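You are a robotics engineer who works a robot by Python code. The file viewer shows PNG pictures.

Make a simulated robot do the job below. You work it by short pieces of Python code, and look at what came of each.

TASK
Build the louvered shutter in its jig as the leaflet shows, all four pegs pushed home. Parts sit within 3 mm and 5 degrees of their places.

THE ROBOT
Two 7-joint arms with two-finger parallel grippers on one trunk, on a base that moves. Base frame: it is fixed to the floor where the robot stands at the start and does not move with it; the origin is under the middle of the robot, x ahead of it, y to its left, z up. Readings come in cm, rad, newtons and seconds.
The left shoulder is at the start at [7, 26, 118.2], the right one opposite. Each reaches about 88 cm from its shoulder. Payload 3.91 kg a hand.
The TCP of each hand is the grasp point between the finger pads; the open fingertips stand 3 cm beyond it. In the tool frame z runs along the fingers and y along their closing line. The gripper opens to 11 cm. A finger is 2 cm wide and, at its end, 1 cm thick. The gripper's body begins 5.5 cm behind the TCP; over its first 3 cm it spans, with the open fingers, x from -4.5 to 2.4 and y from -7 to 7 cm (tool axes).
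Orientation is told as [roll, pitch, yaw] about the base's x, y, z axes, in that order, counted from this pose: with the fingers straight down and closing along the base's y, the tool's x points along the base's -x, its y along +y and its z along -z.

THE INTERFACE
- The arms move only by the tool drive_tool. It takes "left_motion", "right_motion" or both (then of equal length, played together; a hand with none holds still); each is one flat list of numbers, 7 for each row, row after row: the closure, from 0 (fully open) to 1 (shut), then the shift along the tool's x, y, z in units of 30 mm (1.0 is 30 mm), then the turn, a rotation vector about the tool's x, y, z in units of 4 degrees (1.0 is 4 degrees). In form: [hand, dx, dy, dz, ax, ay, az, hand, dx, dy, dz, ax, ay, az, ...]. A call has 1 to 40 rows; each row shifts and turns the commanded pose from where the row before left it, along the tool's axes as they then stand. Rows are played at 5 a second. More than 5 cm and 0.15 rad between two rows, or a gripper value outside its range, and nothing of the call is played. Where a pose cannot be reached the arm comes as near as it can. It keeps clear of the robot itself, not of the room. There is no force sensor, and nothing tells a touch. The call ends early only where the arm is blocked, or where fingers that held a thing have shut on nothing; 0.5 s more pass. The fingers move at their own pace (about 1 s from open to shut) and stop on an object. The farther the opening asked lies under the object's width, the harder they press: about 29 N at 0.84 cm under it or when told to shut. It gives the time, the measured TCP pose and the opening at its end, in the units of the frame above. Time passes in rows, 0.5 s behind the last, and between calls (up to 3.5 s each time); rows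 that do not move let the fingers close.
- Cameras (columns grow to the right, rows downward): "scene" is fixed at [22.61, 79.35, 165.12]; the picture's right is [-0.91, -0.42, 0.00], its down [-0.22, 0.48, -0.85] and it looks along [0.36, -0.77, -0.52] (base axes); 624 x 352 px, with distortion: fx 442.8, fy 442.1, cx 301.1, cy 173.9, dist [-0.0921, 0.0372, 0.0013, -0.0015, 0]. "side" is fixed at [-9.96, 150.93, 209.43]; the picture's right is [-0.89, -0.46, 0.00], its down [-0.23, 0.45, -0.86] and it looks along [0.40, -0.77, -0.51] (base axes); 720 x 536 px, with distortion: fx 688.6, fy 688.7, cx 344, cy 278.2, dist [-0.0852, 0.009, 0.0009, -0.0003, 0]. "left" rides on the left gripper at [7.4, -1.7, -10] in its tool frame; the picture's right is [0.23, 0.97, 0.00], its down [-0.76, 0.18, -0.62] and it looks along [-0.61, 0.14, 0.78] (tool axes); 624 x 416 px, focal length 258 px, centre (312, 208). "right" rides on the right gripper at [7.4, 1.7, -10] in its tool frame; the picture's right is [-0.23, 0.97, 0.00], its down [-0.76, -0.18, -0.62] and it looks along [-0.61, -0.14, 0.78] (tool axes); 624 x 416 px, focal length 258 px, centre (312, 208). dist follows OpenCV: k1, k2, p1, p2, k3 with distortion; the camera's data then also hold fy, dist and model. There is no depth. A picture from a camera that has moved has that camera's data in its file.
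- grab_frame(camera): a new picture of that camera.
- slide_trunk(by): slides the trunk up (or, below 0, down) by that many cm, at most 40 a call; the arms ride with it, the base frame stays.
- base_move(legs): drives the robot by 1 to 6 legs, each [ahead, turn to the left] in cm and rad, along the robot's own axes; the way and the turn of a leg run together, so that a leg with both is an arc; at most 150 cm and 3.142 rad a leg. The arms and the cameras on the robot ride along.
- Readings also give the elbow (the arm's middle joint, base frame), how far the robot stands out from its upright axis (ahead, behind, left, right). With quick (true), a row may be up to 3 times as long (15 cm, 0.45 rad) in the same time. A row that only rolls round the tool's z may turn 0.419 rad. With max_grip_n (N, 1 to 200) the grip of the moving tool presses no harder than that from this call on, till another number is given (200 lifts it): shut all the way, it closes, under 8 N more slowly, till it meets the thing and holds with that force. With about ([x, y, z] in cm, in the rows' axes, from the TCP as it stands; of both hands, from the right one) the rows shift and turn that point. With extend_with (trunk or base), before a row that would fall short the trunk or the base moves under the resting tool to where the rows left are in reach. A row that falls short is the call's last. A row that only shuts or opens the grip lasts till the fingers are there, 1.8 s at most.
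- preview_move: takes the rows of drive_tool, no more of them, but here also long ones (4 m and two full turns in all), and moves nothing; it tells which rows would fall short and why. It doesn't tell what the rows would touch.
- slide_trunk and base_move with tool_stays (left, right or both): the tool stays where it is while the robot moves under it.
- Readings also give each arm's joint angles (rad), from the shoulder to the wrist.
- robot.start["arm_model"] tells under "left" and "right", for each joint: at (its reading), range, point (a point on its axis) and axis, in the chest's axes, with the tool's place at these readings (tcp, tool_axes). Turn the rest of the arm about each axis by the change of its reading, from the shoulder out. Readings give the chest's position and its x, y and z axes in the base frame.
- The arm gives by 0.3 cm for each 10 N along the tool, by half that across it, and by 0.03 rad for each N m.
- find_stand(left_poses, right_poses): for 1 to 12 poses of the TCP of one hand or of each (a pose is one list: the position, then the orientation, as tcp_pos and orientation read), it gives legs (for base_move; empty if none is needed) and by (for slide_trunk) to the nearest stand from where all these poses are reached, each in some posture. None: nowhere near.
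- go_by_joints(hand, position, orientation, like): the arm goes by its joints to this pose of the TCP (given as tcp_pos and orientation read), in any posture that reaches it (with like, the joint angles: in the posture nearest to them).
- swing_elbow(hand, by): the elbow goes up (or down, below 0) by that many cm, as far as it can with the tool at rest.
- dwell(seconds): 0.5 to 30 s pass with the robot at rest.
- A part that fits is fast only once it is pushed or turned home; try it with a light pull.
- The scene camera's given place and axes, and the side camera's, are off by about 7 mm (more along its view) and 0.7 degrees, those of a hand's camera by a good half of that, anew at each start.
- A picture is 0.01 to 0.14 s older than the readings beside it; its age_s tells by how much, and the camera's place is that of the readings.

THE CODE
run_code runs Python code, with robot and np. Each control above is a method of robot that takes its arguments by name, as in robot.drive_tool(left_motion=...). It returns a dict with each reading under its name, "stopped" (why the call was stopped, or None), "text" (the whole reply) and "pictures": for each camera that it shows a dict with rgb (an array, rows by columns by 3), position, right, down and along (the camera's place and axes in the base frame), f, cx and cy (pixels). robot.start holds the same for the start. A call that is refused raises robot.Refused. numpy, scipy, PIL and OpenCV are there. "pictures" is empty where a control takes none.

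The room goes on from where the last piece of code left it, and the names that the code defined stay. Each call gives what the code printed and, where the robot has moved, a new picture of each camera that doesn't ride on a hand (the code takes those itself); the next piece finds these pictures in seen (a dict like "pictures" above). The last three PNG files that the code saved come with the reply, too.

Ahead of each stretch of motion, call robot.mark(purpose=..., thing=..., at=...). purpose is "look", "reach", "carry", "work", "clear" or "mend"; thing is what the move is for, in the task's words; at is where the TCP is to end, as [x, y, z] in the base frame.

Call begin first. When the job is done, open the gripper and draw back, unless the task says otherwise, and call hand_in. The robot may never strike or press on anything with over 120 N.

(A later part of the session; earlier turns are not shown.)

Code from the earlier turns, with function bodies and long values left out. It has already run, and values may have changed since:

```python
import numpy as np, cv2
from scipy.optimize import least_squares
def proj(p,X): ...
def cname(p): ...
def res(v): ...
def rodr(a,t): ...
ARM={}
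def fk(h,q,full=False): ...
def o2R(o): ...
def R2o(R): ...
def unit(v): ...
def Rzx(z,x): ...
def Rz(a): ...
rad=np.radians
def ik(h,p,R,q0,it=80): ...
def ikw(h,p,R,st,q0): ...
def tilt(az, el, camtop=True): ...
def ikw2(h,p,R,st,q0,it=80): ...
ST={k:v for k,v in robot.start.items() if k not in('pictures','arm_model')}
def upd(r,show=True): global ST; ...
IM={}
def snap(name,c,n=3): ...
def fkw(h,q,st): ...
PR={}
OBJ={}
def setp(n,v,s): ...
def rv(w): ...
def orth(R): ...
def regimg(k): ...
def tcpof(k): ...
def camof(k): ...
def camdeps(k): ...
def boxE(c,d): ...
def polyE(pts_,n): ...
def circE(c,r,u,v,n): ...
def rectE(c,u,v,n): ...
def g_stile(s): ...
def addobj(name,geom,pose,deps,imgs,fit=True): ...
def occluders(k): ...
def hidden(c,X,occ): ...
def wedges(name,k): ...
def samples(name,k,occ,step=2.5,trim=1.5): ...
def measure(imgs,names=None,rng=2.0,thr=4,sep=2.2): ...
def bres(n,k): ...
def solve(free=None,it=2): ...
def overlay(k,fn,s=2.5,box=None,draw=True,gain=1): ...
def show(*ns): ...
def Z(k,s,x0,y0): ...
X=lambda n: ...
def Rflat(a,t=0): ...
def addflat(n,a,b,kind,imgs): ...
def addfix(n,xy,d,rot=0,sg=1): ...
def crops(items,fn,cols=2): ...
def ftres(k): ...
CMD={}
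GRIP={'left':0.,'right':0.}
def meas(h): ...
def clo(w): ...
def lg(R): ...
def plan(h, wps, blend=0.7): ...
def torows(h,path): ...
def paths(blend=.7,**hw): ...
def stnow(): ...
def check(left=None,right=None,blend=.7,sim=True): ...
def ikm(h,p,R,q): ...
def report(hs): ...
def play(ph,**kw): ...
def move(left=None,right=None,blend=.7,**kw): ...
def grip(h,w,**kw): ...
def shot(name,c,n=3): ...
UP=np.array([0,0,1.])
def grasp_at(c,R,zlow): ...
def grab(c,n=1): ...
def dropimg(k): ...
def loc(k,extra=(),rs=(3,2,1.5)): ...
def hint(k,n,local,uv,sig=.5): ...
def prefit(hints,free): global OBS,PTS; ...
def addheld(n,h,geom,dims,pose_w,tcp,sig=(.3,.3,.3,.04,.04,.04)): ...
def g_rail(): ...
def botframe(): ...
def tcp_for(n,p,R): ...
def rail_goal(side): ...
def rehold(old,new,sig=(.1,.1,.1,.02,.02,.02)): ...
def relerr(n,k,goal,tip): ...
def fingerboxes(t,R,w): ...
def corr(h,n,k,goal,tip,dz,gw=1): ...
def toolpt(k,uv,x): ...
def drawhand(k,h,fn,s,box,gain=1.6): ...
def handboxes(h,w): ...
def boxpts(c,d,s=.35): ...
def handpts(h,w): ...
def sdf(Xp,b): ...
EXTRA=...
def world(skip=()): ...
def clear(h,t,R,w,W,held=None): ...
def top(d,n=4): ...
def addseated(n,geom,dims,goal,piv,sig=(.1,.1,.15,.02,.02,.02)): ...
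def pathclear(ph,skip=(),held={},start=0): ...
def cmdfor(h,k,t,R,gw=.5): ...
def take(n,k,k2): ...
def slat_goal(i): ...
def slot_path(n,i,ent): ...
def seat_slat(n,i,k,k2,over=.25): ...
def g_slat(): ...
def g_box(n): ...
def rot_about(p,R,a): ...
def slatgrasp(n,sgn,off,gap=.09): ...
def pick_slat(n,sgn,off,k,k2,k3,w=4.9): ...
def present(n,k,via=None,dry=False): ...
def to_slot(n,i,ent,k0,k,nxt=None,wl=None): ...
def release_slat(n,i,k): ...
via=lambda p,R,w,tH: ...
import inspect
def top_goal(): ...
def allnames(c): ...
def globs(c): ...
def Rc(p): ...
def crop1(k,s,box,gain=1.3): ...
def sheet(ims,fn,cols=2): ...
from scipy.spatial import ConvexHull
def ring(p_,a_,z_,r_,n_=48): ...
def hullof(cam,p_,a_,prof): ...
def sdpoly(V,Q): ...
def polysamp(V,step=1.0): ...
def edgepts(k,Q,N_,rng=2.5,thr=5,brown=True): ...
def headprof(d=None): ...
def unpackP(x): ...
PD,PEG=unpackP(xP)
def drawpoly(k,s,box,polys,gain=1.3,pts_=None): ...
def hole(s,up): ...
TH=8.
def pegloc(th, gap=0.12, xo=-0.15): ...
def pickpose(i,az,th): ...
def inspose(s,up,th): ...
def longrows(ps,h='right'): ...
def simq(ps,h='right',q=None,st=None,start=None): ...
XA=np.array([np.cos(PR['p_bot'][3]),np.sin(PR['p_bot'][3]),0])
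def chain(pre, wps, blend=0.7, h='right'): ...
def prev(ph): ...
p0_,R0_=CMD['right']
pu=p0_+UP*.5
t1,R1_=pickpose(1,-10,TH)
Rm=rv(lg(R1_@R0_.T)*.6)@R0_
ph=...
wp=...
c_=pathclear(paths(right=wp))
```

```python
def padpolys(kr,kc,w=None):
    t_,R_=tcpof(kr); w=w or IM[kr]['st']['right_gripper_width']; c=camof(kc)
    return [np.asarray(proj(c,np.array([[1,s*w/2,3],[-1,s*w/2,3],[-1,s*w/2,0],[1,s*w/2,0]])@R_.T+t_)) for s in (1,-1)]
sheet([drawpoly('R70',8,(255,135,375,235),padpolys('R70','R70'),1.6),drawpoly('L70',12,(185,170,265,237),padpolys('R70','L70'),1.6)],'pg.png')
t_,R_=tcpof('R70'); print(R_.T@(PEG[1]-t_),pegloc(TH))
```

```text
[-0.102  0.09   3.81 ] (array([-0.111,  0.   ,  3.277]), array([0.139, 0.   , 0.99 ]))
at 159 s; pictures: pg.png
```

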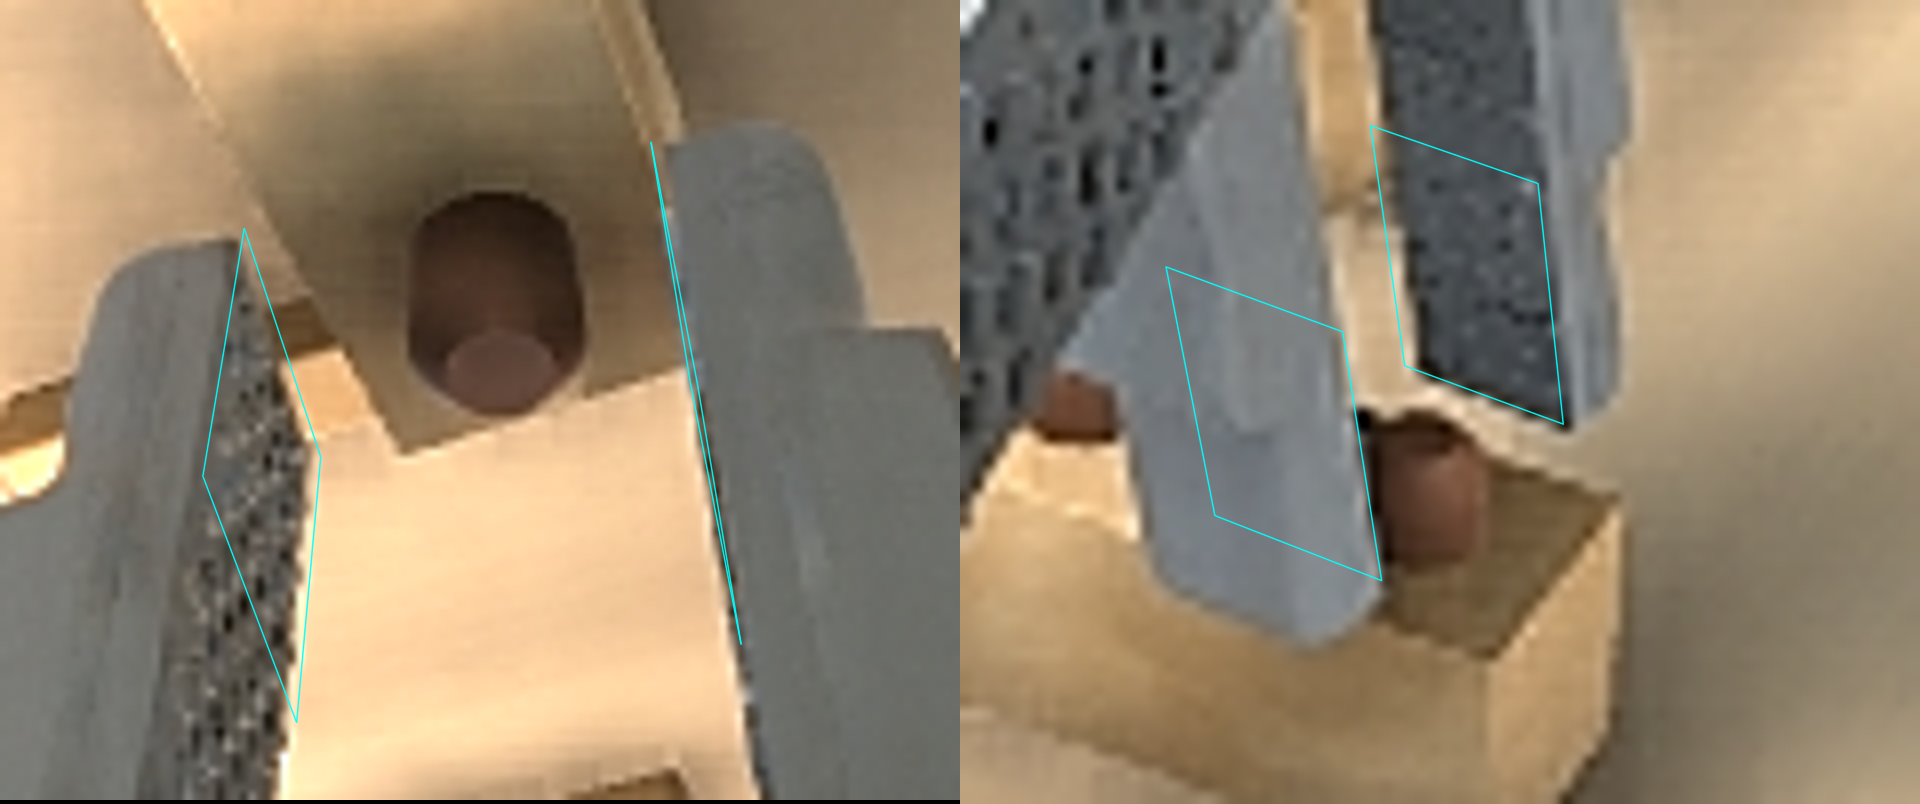

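```python
PL={'p':pegloc(TH)[0],'d':pegloc(TH)[1]}
OBJ['pegH']=dict(live=False,hand='right',imgs=[],deps=[],local=lambda:(PL['p'],Rzx(PL['d'],np.cross([0,1,0],PL['d']))),geom=lambda:(None,[(np.array([0,0,-.65]),(1.3,1.3,1.3)),(np.array([0,0,1.78]),(.6,.6,3.56))]))
tc_,Rc_=cmdfor('right','R70',t1,R1_)
robot.mark(purpose='reach',thing='peg',at=[float(x) for x in t1])
pre=paths(right=[(tc_,Rc_,None,.5)],blend=.3)['right']
play({'right':list(pre)+[(tc_,Rc_,1.0)]})
shot('R71','right'); shot('L71','left'); loc(['R71','L71'])
t_,R_=tcpof('R71'); print(R_.T@(PEG[1]-t_),R_.T@-UP)
sheet([drawpoly('R71',8,(255,135,375,235),[hullof(camof('R71'),PEG[1],UP,headprof()[j:]) for j in (0,2)],1.8),crop1('L71',12,(185,170,265,237),1.6)],'pg.png')
def carrywp(s,up,back=4.5):
    p_,R_=CMD['right']; ti,Ri=inspose(s,up,TH); w_=lg(Ri@R_.T); th_=ti-XA*back
    pm=(p_+UP*4.8)*.45+(th_-XA*1.5)*.55; pm[2]=max(pm[2],94.5); pm[0]=min(pm[0],67)
    return [(p_+UP*4.6,R_,None,1.6),(pm,rv(w_*.5)@R_,None,4),(th_-XA*1.2+UP*.4,rv(w_*.97)@R_,None,3.5),(th_,Ri,None,1.0)]
wp=carrywp(1,0); ph=paths(right=wp)
for a in ph['right']: print(a[0],a[0]+a[1]@(PL['p']+PL['d']*3.5))
pathclear(ph,held={'right':'pegH'},skip=('peg1',),start=4); prev(ph)
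```

```text
right tcp [ 68.86 -17.51  90.18] err [ 0.127 -0.009 -0.148] rot [ 0.     0.005 -0.005] w 1.14 q [1.562, -0.061, -2.213, 1.262, -0.997, 0.311, -0.351] elbow [56.22, -30.55, 129.43]
t 160.4 chest [21.08, 3.72, 131.61]
R71 (951, 0.268) vis-read [-0.005  0.084  0.035] vis-cmd [ 0.095  0.11  -0.032] [-0.001  0.001 -0.002]
L71 (951, 0.268) vis-read [-0.041  0.07  -0.123] vis-cmd [ 0.063  0.128 -0.112] [-0.003 -0.    -0.002]
[-0.121  0.021  3.318] [0.142 0.002 0.99 ]
[ 68.733 -17.501  90.431] [ 68.166 -17.383  83.702]
[ 68.733 -17.501  91.154] [ 68.166 -17.383  84.425]
[ 68.733 -17.501  92.506] [ 68.166 -17.383  85.777]
[ 68.711 -17.58   93.97 ] [ 68.211 -17.469  87.236]
[ 68.586 -18.023  94.732] [ 68.466 -17.953  87.98 ]
[ 68.339 -18.903  94.83 ] [ 68.972 -18.91   88.106]
[ 68.078 -19.83   94.766] [ 69.497 -19.91   88.164]
[ 67.804 -20.807  94.698] [ 70.029 -20.955  88.324]
[ 67.543 -21.735  94.634] [ 70.504 -21.937  88.567]
[ 67.283 -22.661  94.56 ] [ 70.939 -22.908  88.886]
[ 67.041 -23.608  94.312] [ 71.372 -23.89   89.138]
[ 66.875 -24.449  93.724] [ 71.787 -24.753  89.099]
[ 66.734 -25.303  92.917] [ 72.183 -25.617  88.938]
[ 66.603 -26.112  92.135] [ 72.484 -26.424  88.829]
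[ 66.465 -26.963  91.312] [ 72.712 -27.26   88.763]
[ 66.343 -27.765  90.535] [ 72.847 -28.036  88.737]
[ 66.426 -28.449  89.816] [ 73.086 -28.686  88.72 ]
[ 66.912 -28.714  89.4  ] [ 73.624 -28.93   88.686]
[ 67.316 -28.75   89.241] [ 74.042 -28.958  88.658]
[ 67.38  -28.752  89.219] [ 74.107 -28.959  88.653]
right clear [('jig', (0.77, 19)), ('hold', (0.89, 4)), ('bot', (0.94, 19)), ('rL', (1.8, 19)), ('T', (1.94, 6))]
hands apart [ 6.7  6.6  6.5  6.3  6.3  6.6  7.1  7.8  8.8  9.7  9.6  9.8 10.7 11.7 12.7 13.7 15.  15.6 15.8 15.9]
every row is in reach
at 160 s; pictures: scene, side, pg.png
```

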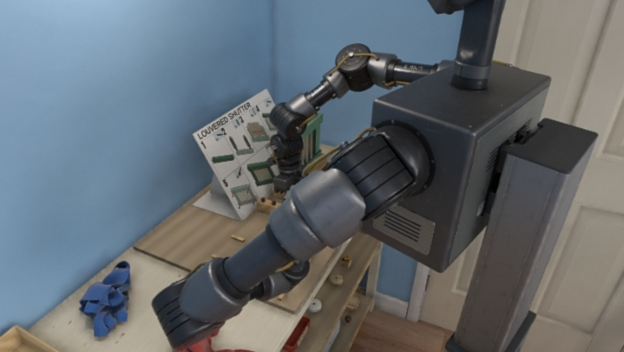

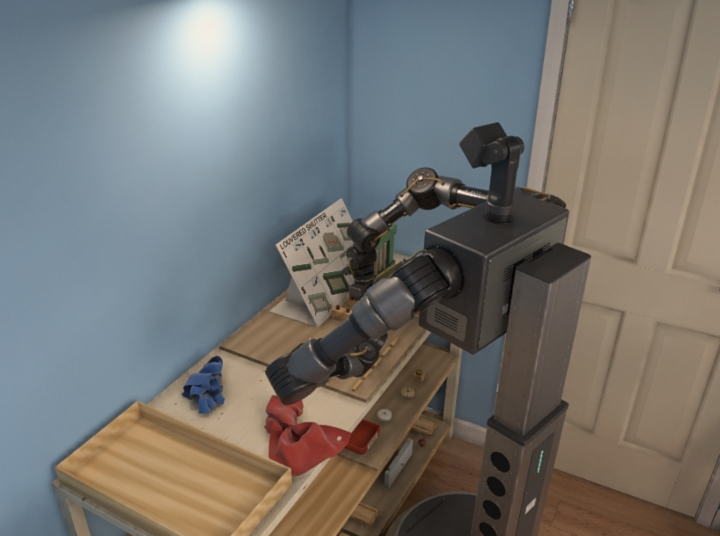

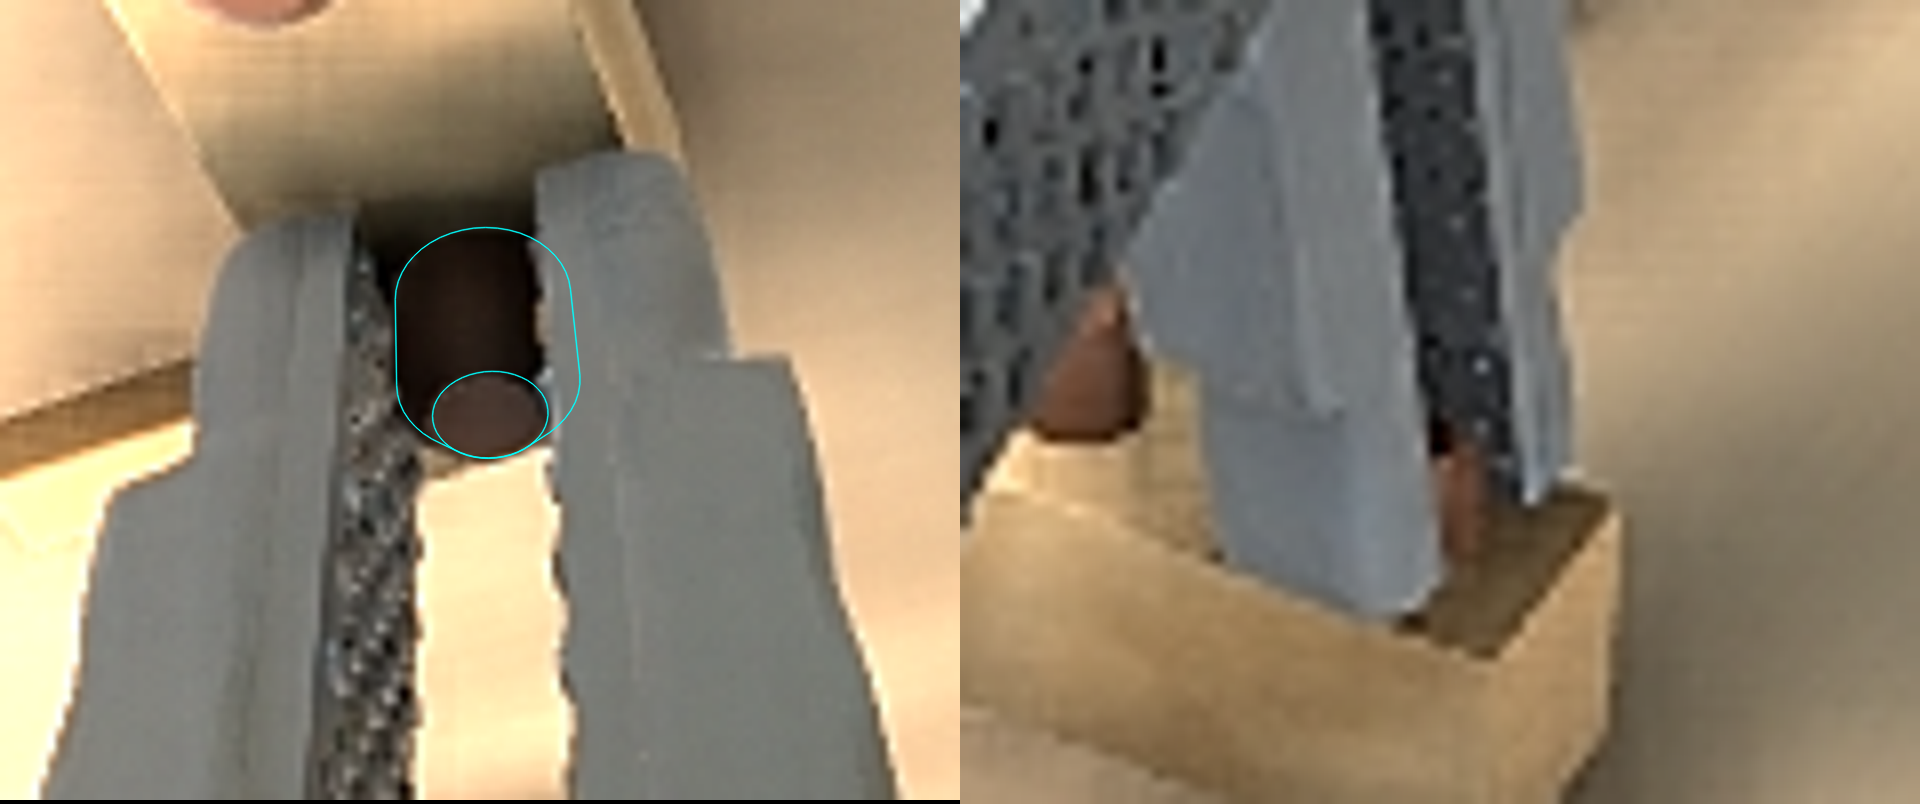

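```python
PL['p']=np.array([-.121,0,3.31])
def carrywp(s,up,back=4.3,bias=np.zeros(3)):
    p_,R_=CMD['right']; ti,Ri=inspose(s,up,TH); w_=lg(Ri@R_.T); th_=ti-XA*back-bias
    pm=(p_+UP*5)*.45+(th_-XA*2)*.55; pm[2]=max(pm[2],95); pm[0]=min(pm[0],66.5)
    return [(p_+UP*5.1,R_,None,1.8),(pm,rv(w_*.5)@R_,None,4),(th_-XA*1.8+UP*.8,rv(w_*.96)@R_,None,3.5),(th_,Ri,None,1.0)]
wp=carrywp(1,0); ph=paths(right=wp)
c_=pathclear(ph,held={'right':'pegH'},skip=('peg1',),start=4)
robot.mark(purpose='carry',thing='peg',at=[float(x) for x in inspose(1,0,TH)[0]])
move(right=wp); del EXTRA['peg1']
shot('R72','right'); shot('L72','left'); loc(['R72','L72'],['p_T'])
PD.update(rs=.28,l1=2.9,l2=3.2,rt=.15)
def shankprof(d=None):
    d=d or PD; return [(0,d['rs']),(-d['l1'],d['rs']),(-d['l2'],d['rt'])]
def pegpolys(kr,kc):
    t_,R_=tcpof(kr); p_=t_+R_@PL['p']; a_=-R_@PL['d']; c=camof(kc)
    return [hullof(c,p_,a_,pr) for pr in (headprof(),headprof()[2:],shankprof())]
def pegview(n,draw=True,fn='pg.png'):
    kr,kl='R%d'%n,'L%d'%n; t_,R_=tcpof(kr); u_=np.ravel(proj(camof(kl),t_+R_@(PL['p']+PL['d']*1.5))).astype(int); bl=(u_[0]-35,u_[1]-28,u_[0]+35,u_[1]+28); br=(235,100,375,212)
    sheet([drawpoly(kr,7,br,pegpolys(kr,kr),1.5),drawpoly(kl,14,bl,pegpolys(kr,kl),1.6),crop1(kr,7,br,1.5),crop1(kl,14,bl,1.6)],fn)
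pegview(72)
crops([('R72',1.5,(0,0,624,416),True,1.2),('L72',1.5,(0,0,624,416),True,1.2)],'a.png',2)
```

```text
right clear [('bot', (0.71, 19)), ('jig', (0.75, 19)), ('hold', (1.4, 4)), ('rL', (1.62, 19)), ('board', (2.16, 19))]
hands apart [ 6.7  6.6  6.4  6.3  6.3  6.7  7.2  8.1  9.1  9.6  9.6 10.1 11.1 12.2 13.2 14.3 15.3 15.7 15.8 15.9]
right tcp [ 67.4  -28.73  89.2 ] err [-0.18   0.028 -0.019] rot [-0.002 -0.002 -0.002] w 1.14 q [0.895, 0.466, -2.293, 1.588, 1.391, -0.658, -2.241] elbow [38.85, -45.58, 108.49]
t 165.2 chest [21.1, 3.66, 131.67]
R72 (2552, 0.256) vis-read [ 0.015 -0.002 -0.059] vis-cmd [-0.162  0.035  0.014] [-0.     0.     0.002]
L72 (2552, 0.256) vis-read [-0.029  0.087 -0.054] vis-cmd [ 0.069  0.136 -0.046] [-0.002  0.001 -0.003]
p_T [ 0.012 -0.011 -0.043 -0.001 -0.002  0.   ] +- [0.032 0.064 0.014 0.001 0.003 0.001]
at 165 s; pictures: scene, side, pg.png, a.png
```

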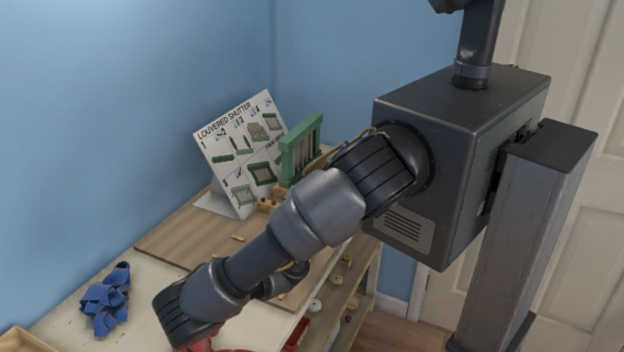

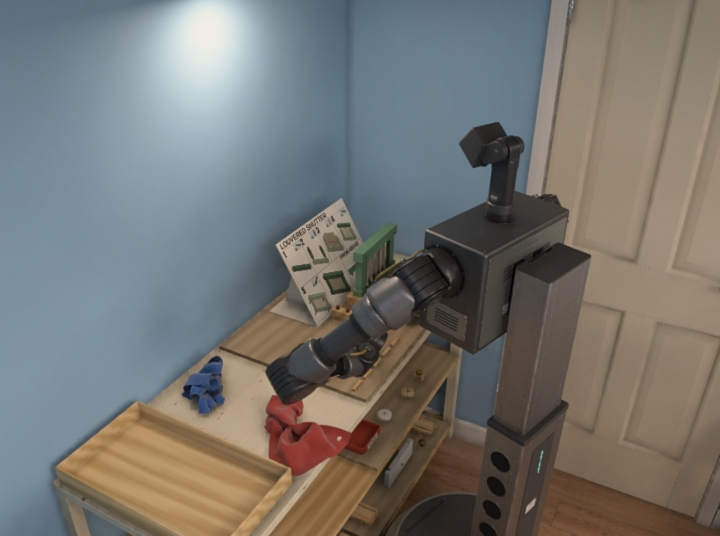

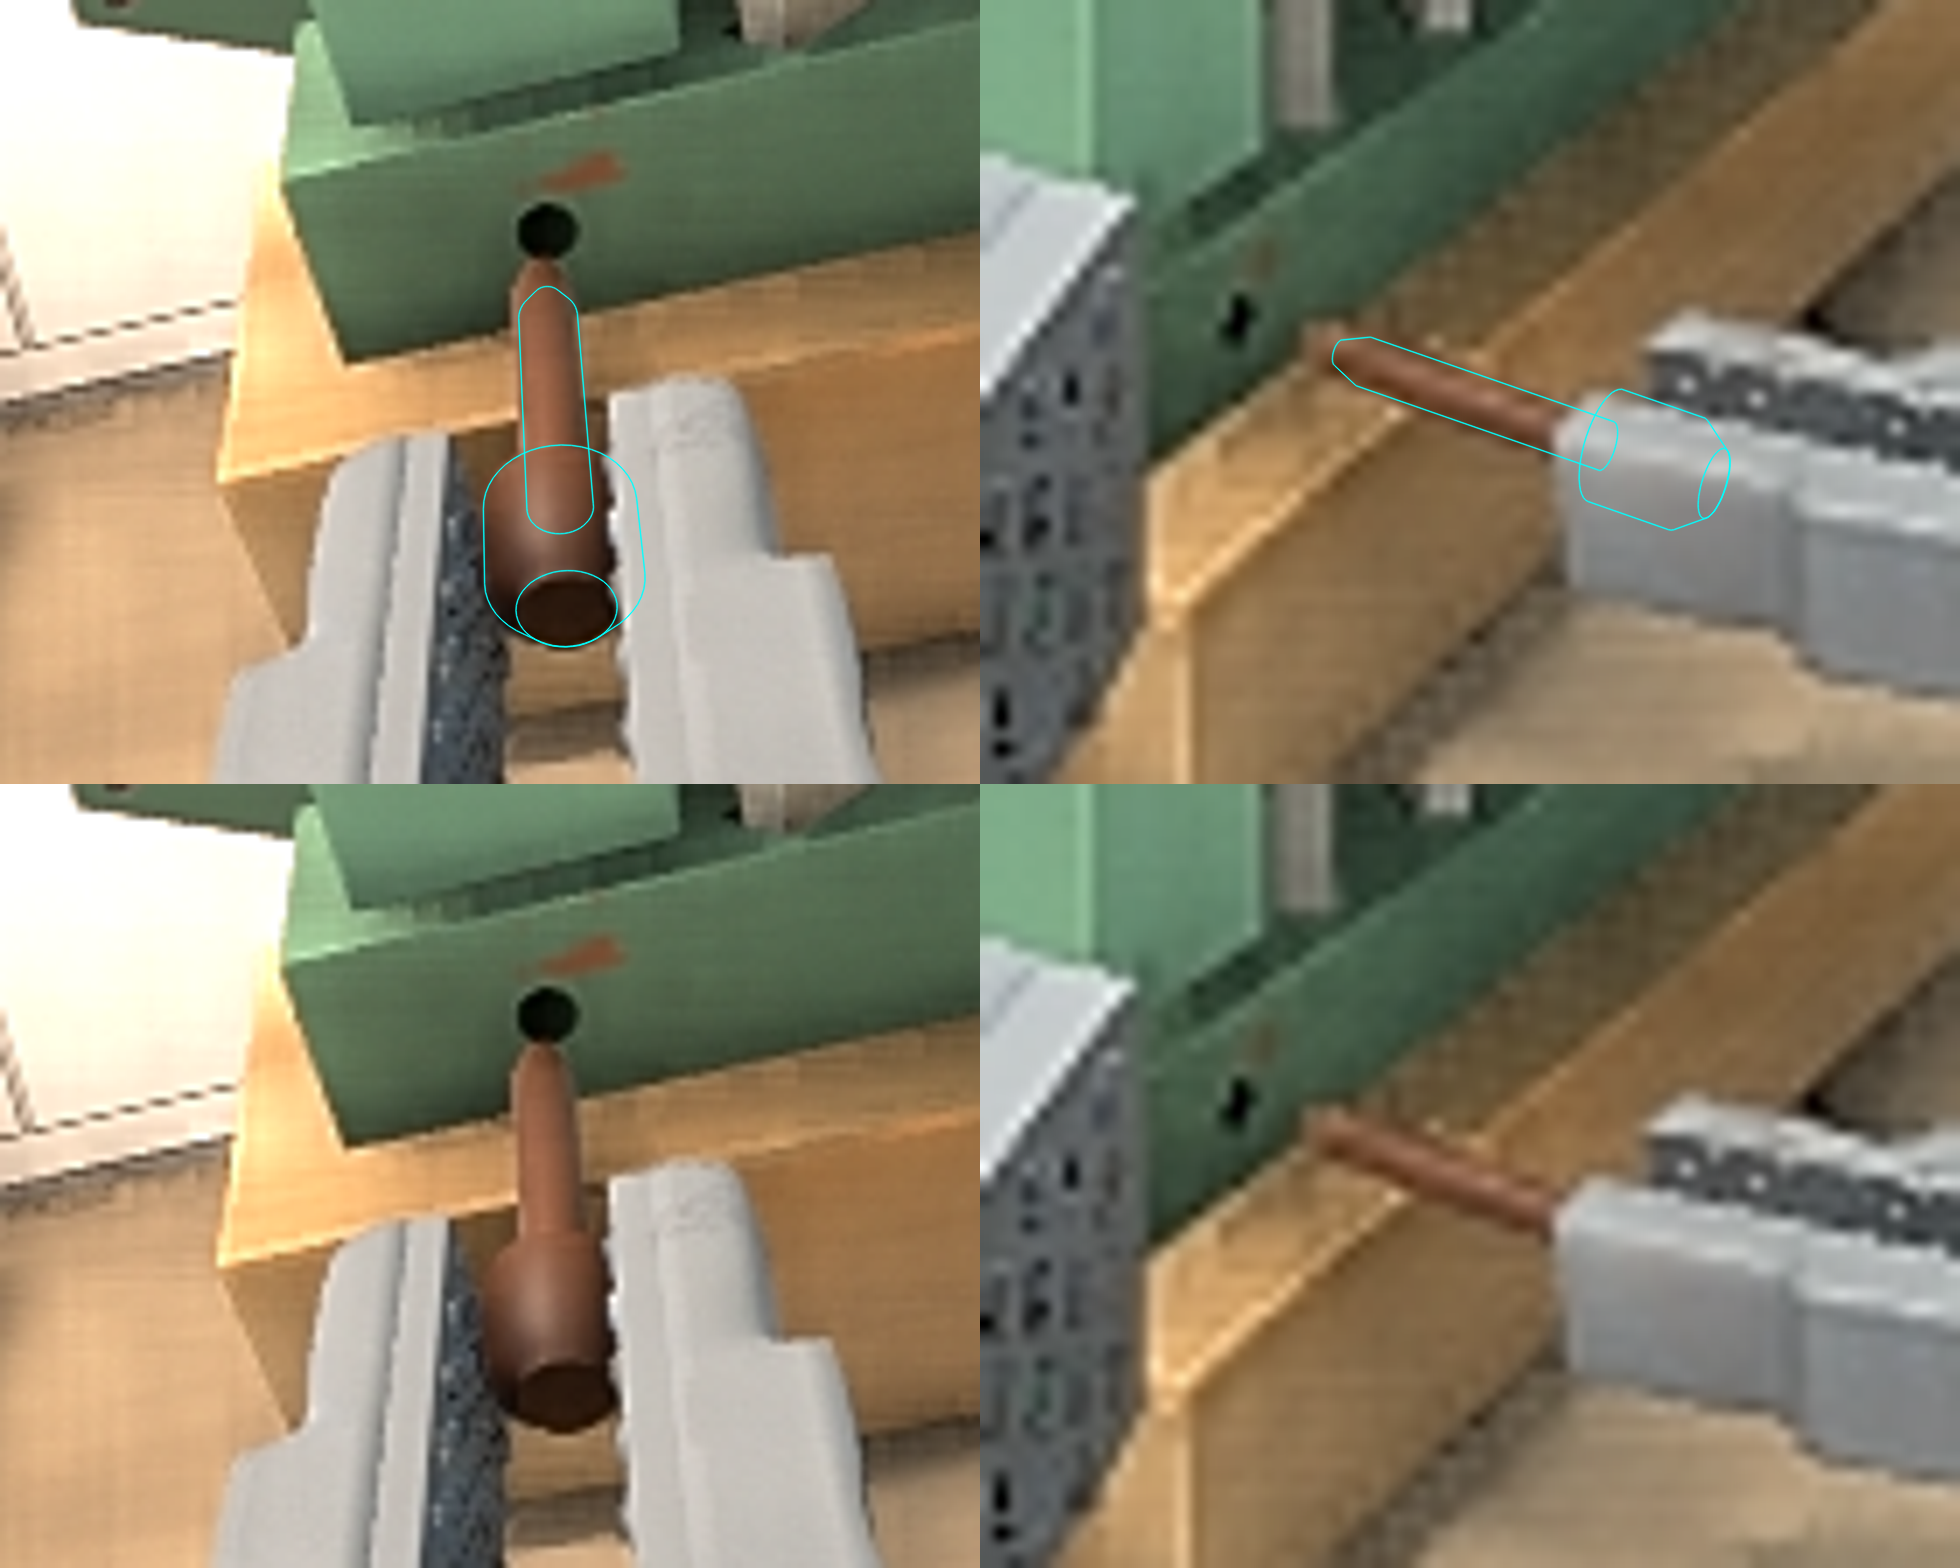

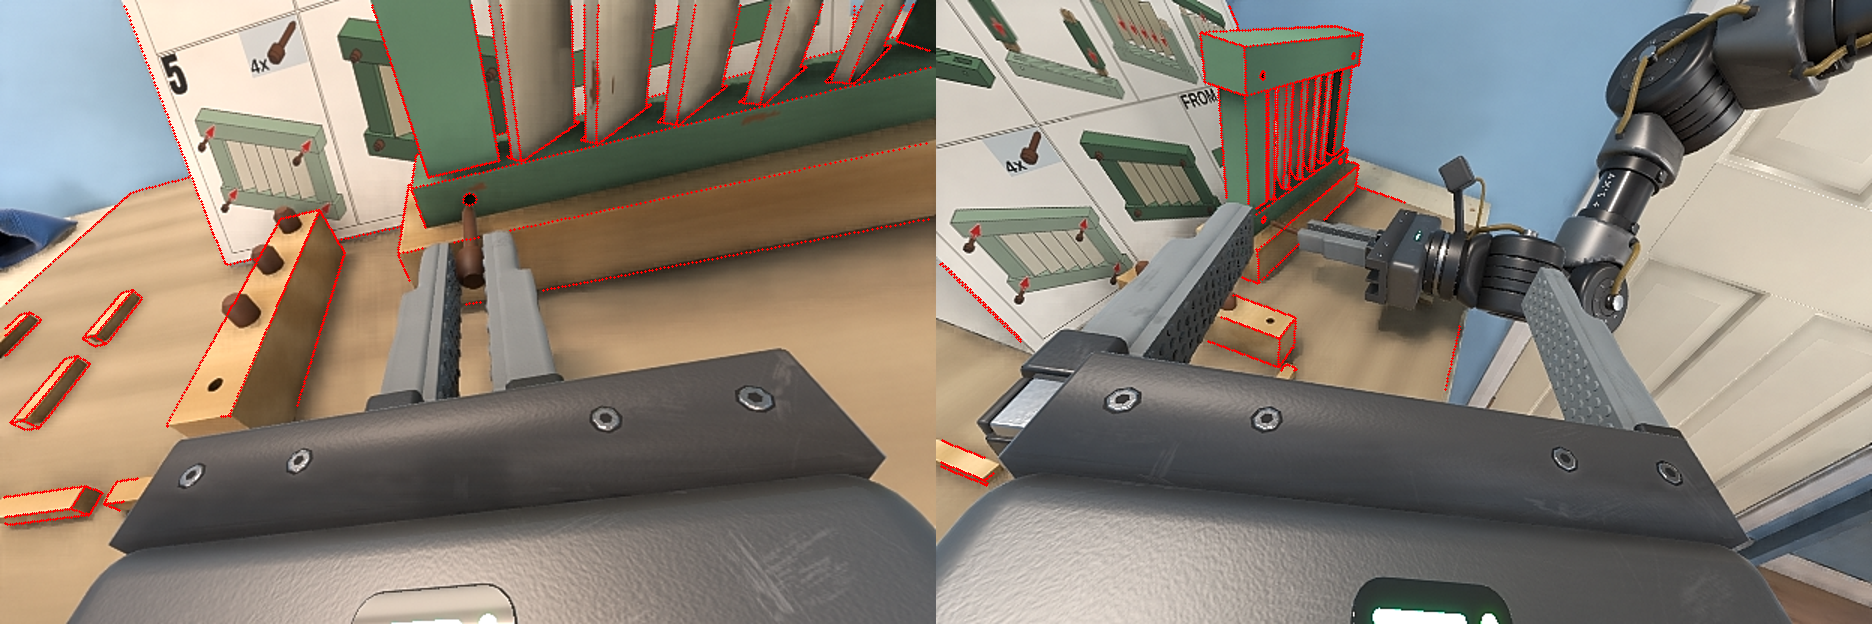

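```python
def fingerhulls(kr,kc):
    t_,R_=tcpof(kr); w=IM[kr]['st']['right_gripper_width']; c=camof(kc); o_=[]
    for cc,dd in handboxes('right',w)[:6]:
        U=np.asarray(proj(c,np.array([cc+dd*[a,b,e]/2 for a in(-1,1) for b in(-1,1) for e in(-1,1)])@R_.T+t_)); o_.append(U[ConvexHull(U).vertices])
    return o_
def fitpeg(n,dims=False,sig=(.05,.02,.05,.02,.02),depth=0,rs=(3,1.5,1.2)):
    kr,kl='R%d'%n,'L%d'%n; t_,R_=tcpof(kr); p0,d0,D0_=PL['p'].copy(),PL['d'].copy(),dict(PD)
    def un(x):
        D_=dict(D0_)
        if dims:
            for j,a in enumerate(('rs','l1','l2','rt')): D_[a]+=x[5+j]
        return p0+x[:3],unit(d0+[x[3],x[4],0]),D_
    def poly(x,c,part):
        p_,d_,D_=un(x); return hullof(c,t_+R_@p_,-R_@d_,[headprof(D_),headprof(D_)[2:],shankprof(D_)][part])
    x=np.zeros(9 if dims else 5); sg=np.r_[sig,.1,.3,.3,.1][:len(x)]
    for rg in rs:
        ob=[]
        for k in (kr,kl):
            c=camof(k); fh=fingerhulls(kr,k)
            for part in ((1,2) if k==kr else (2,)):
                Q,N_=polysamp(poly(x,c,part)); ok=np.ones(len(Q),bool)
                if part==2:
                    for V in fh+[poly(x,c,0)]: ok&=sdpoly(V,Q)>1.5
                    if depth>0:
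                        p_,d_,D_=un(x); ok&=sdpoly(hullof(c,t_+R_@p_,-R_@d_,[(depth-D_['l2'],.4),(-D_['l2']-.2,.4)]),Q)>1
                else: ok&=sdpoly(fh[3],Q)>1
                if ok.sum()<4: continue
                M,_,_=edgepts(k,Q[ok],N_[ok],rng=rg,thr=4,brown=False)
                if len(M): ob.append((c,part,M))
        so=least_squares(lambda x:np.concatenate([sdpoly(poly(x,c,part),M)/.5 for c,part,M in ob]+[x/sg]),x+1e-4,loss='soft_l1',f_scale=.7,x_scale=sg); x=so.x
    PL['p'],PL['d'],D_=un(x); PD.update(D_); print('peg',PL,[len(o[2]) for o in ob],np.median(abs(so.fun))*.5,PD if dims else '')
def fithole(k,s,up):
    hp,a_=hole(s,up); c=camof(k); Y_=np.cross(UP,a_); x=np.array([0,0,.3])
    f_=lambda x:hullof(c,hp+Y_*x[0]+UP*x[1],a_,[(0,x[2])])
    for rg in (2,1.2):
        M,ci,co=edgepts(k,*polysamp(f_(x),.7),rng=rg,thr=3,brown=False)
        x=least_squares(lambda x:sdpoly(f_(x),M),x+1e-4,loss='soft_l1',f_scale=.3).x
    print('hole',k,'dy dz r',x); return hp+Y_*x[0]+UP*x[1]
def pegerr(n,hp):
    t_,R_=tcpof('R%d'%n); Rb=botframe()[1]; d_=R_@PL['d']; p_=t_+R_@PL['p']
    print('tip',Rb.T@(p_+d_*PD['l2']-hp),'head',Rb.T@(p_-hp),'dir',Rb.T@d_); return p_,d_
PD.update(l1=3.2,l2=3.5)
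fitpeg(72,True,(.03,.02,.03,.015,.015))
h72=fithole('R72',1,0); fithole('L72',1,0); pegerr(72,h72)
pegview(72)
```

```text
peg {'p': array([-0.148, -0.014,  3.311]), 'd': array([ 0.159, -0.008,  0.987])} [33, 57, 39] 0.18551281533072483 {'r': np.float64(0.6455067516578851), 'h1': np.float64(0.9601639625928219), 'h2': np.float64(1.2876620367177622), 'r2': np.float64(0.40058191278246996), 'rs': np.float64(0.30151465819459966), 'l1': np.float64(3.175095002326068), 'l2': np.float64(3.5475426433077786), 'rt': np.float64(0.21679323241542559)}
hole R72 dy dz r [-0.006  0.003  0.305]
hole L72 dy dz r [ 0.012 -0.061  0.282]
tip [-0.889  0.09   0.038] head [-4.436  0.055 -0.031] dir [1.    0.01  0.019]
at 165 s; pictures: pg.png
```

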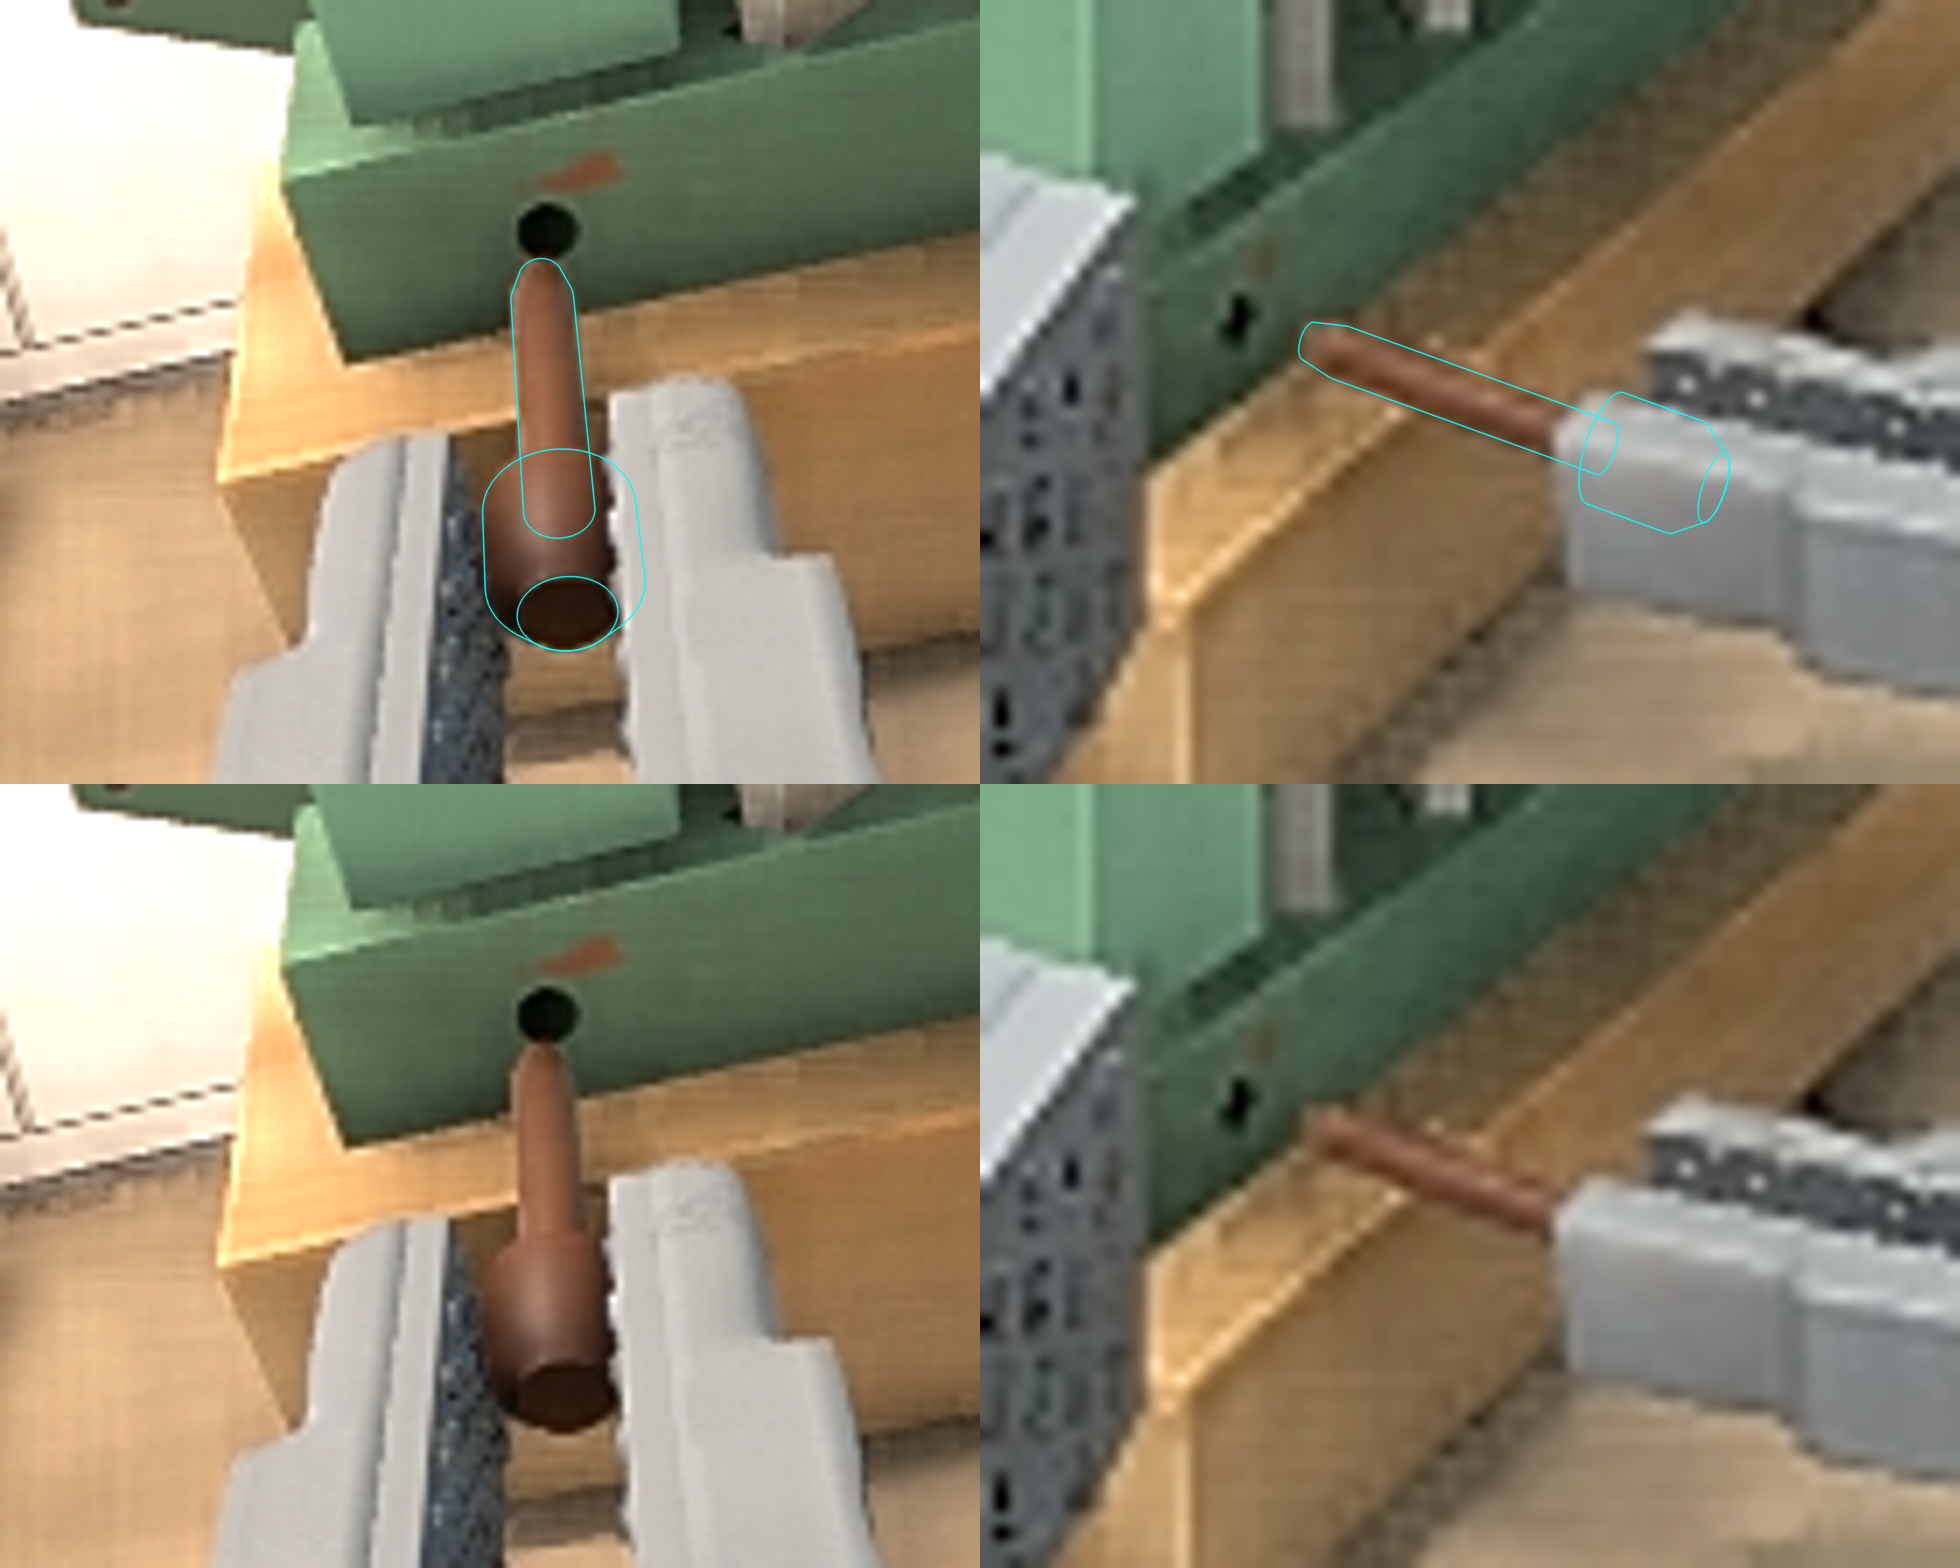

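```python
def pegcmd(n,hp,a_,gw=.6,depth=None):
    # command that puts the peg's head underside on the hole (home), from the picture pair n
    k='R%d'%n; t_,R_=tcpof(k); d_=R_@PL['d']; p_=t_+R_@PL['p']; L_=PD['l2'] if depth is None else depth; tp=p_+d_*L_
    dR=rv(np.cross(d_,a_)*gw); t2=hp+a_*L_+dR@(t_-tp); c=IM[k]['cmd']['right']
    return c[0]+t2-t_,dR@c[1]
ph1,Rh1=pegcmd(72,h72-UP*.01,XA)
robot.mark(purpose='carry',thing='peg',at=[float(x) for x in ph1])
move(right=[(ph1-XA*(PD['l2']+.12),Rh1,None,.4)],blend=.3)
def look(n,s,up,hp=None,depth=0,sig=(.01,.01,.02,.005,.005),extra=()):
    shot('R%d'%n,'right'); shot('L%d'%n,'left'); loc(['R%d'%n,'L%d'%n],list(extra))
    fitpeg(n,False,sig,depth,rs=(1.5,1.2))
    if hp is None: hp=fithole('R%d'%n,s,up)
    pegerr(n,hp); pegview(n); return hp
look(73,1,0,h72)
```

```text
right tcp [ 68.32 -28.9   89.23] err [-0.034 -0.068 -0.021] rot [0.003 0.001 0.004] w 1.14 q [0.843, 0.506, -2.147, 1.595, 1.271, -0.609, -2.251] elbow [37.25, -46.4, 107.71]
t 166.4 chest [21.1, 3.65, 131.69]
R73 (2494, 0.266) vis-read [-0.064  0.001 -0.034] vis-cmd [-0.154 -0.027 -0.031] [ 0.005 -0.     0.006]
L73 (2494, 0.266) vis-read [-0.013  0.094 -0.051] vis-cmd [ 0.086  0.133 -0.033] [-0.002  0.    -0.003]
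peg {'p': array([-0.153, -0.013,  3.318]), 'd': array([ 0.159, -0.007,  0.987])} [34, 57, 35] 0.2112612807521259 
tip [-0.104 -0.033 -0.06 ] head [-3.651 -0.059 -0.088] dir [1.    0.007 0.008]
at 166 s; pictures: scene, side, pg.png
```

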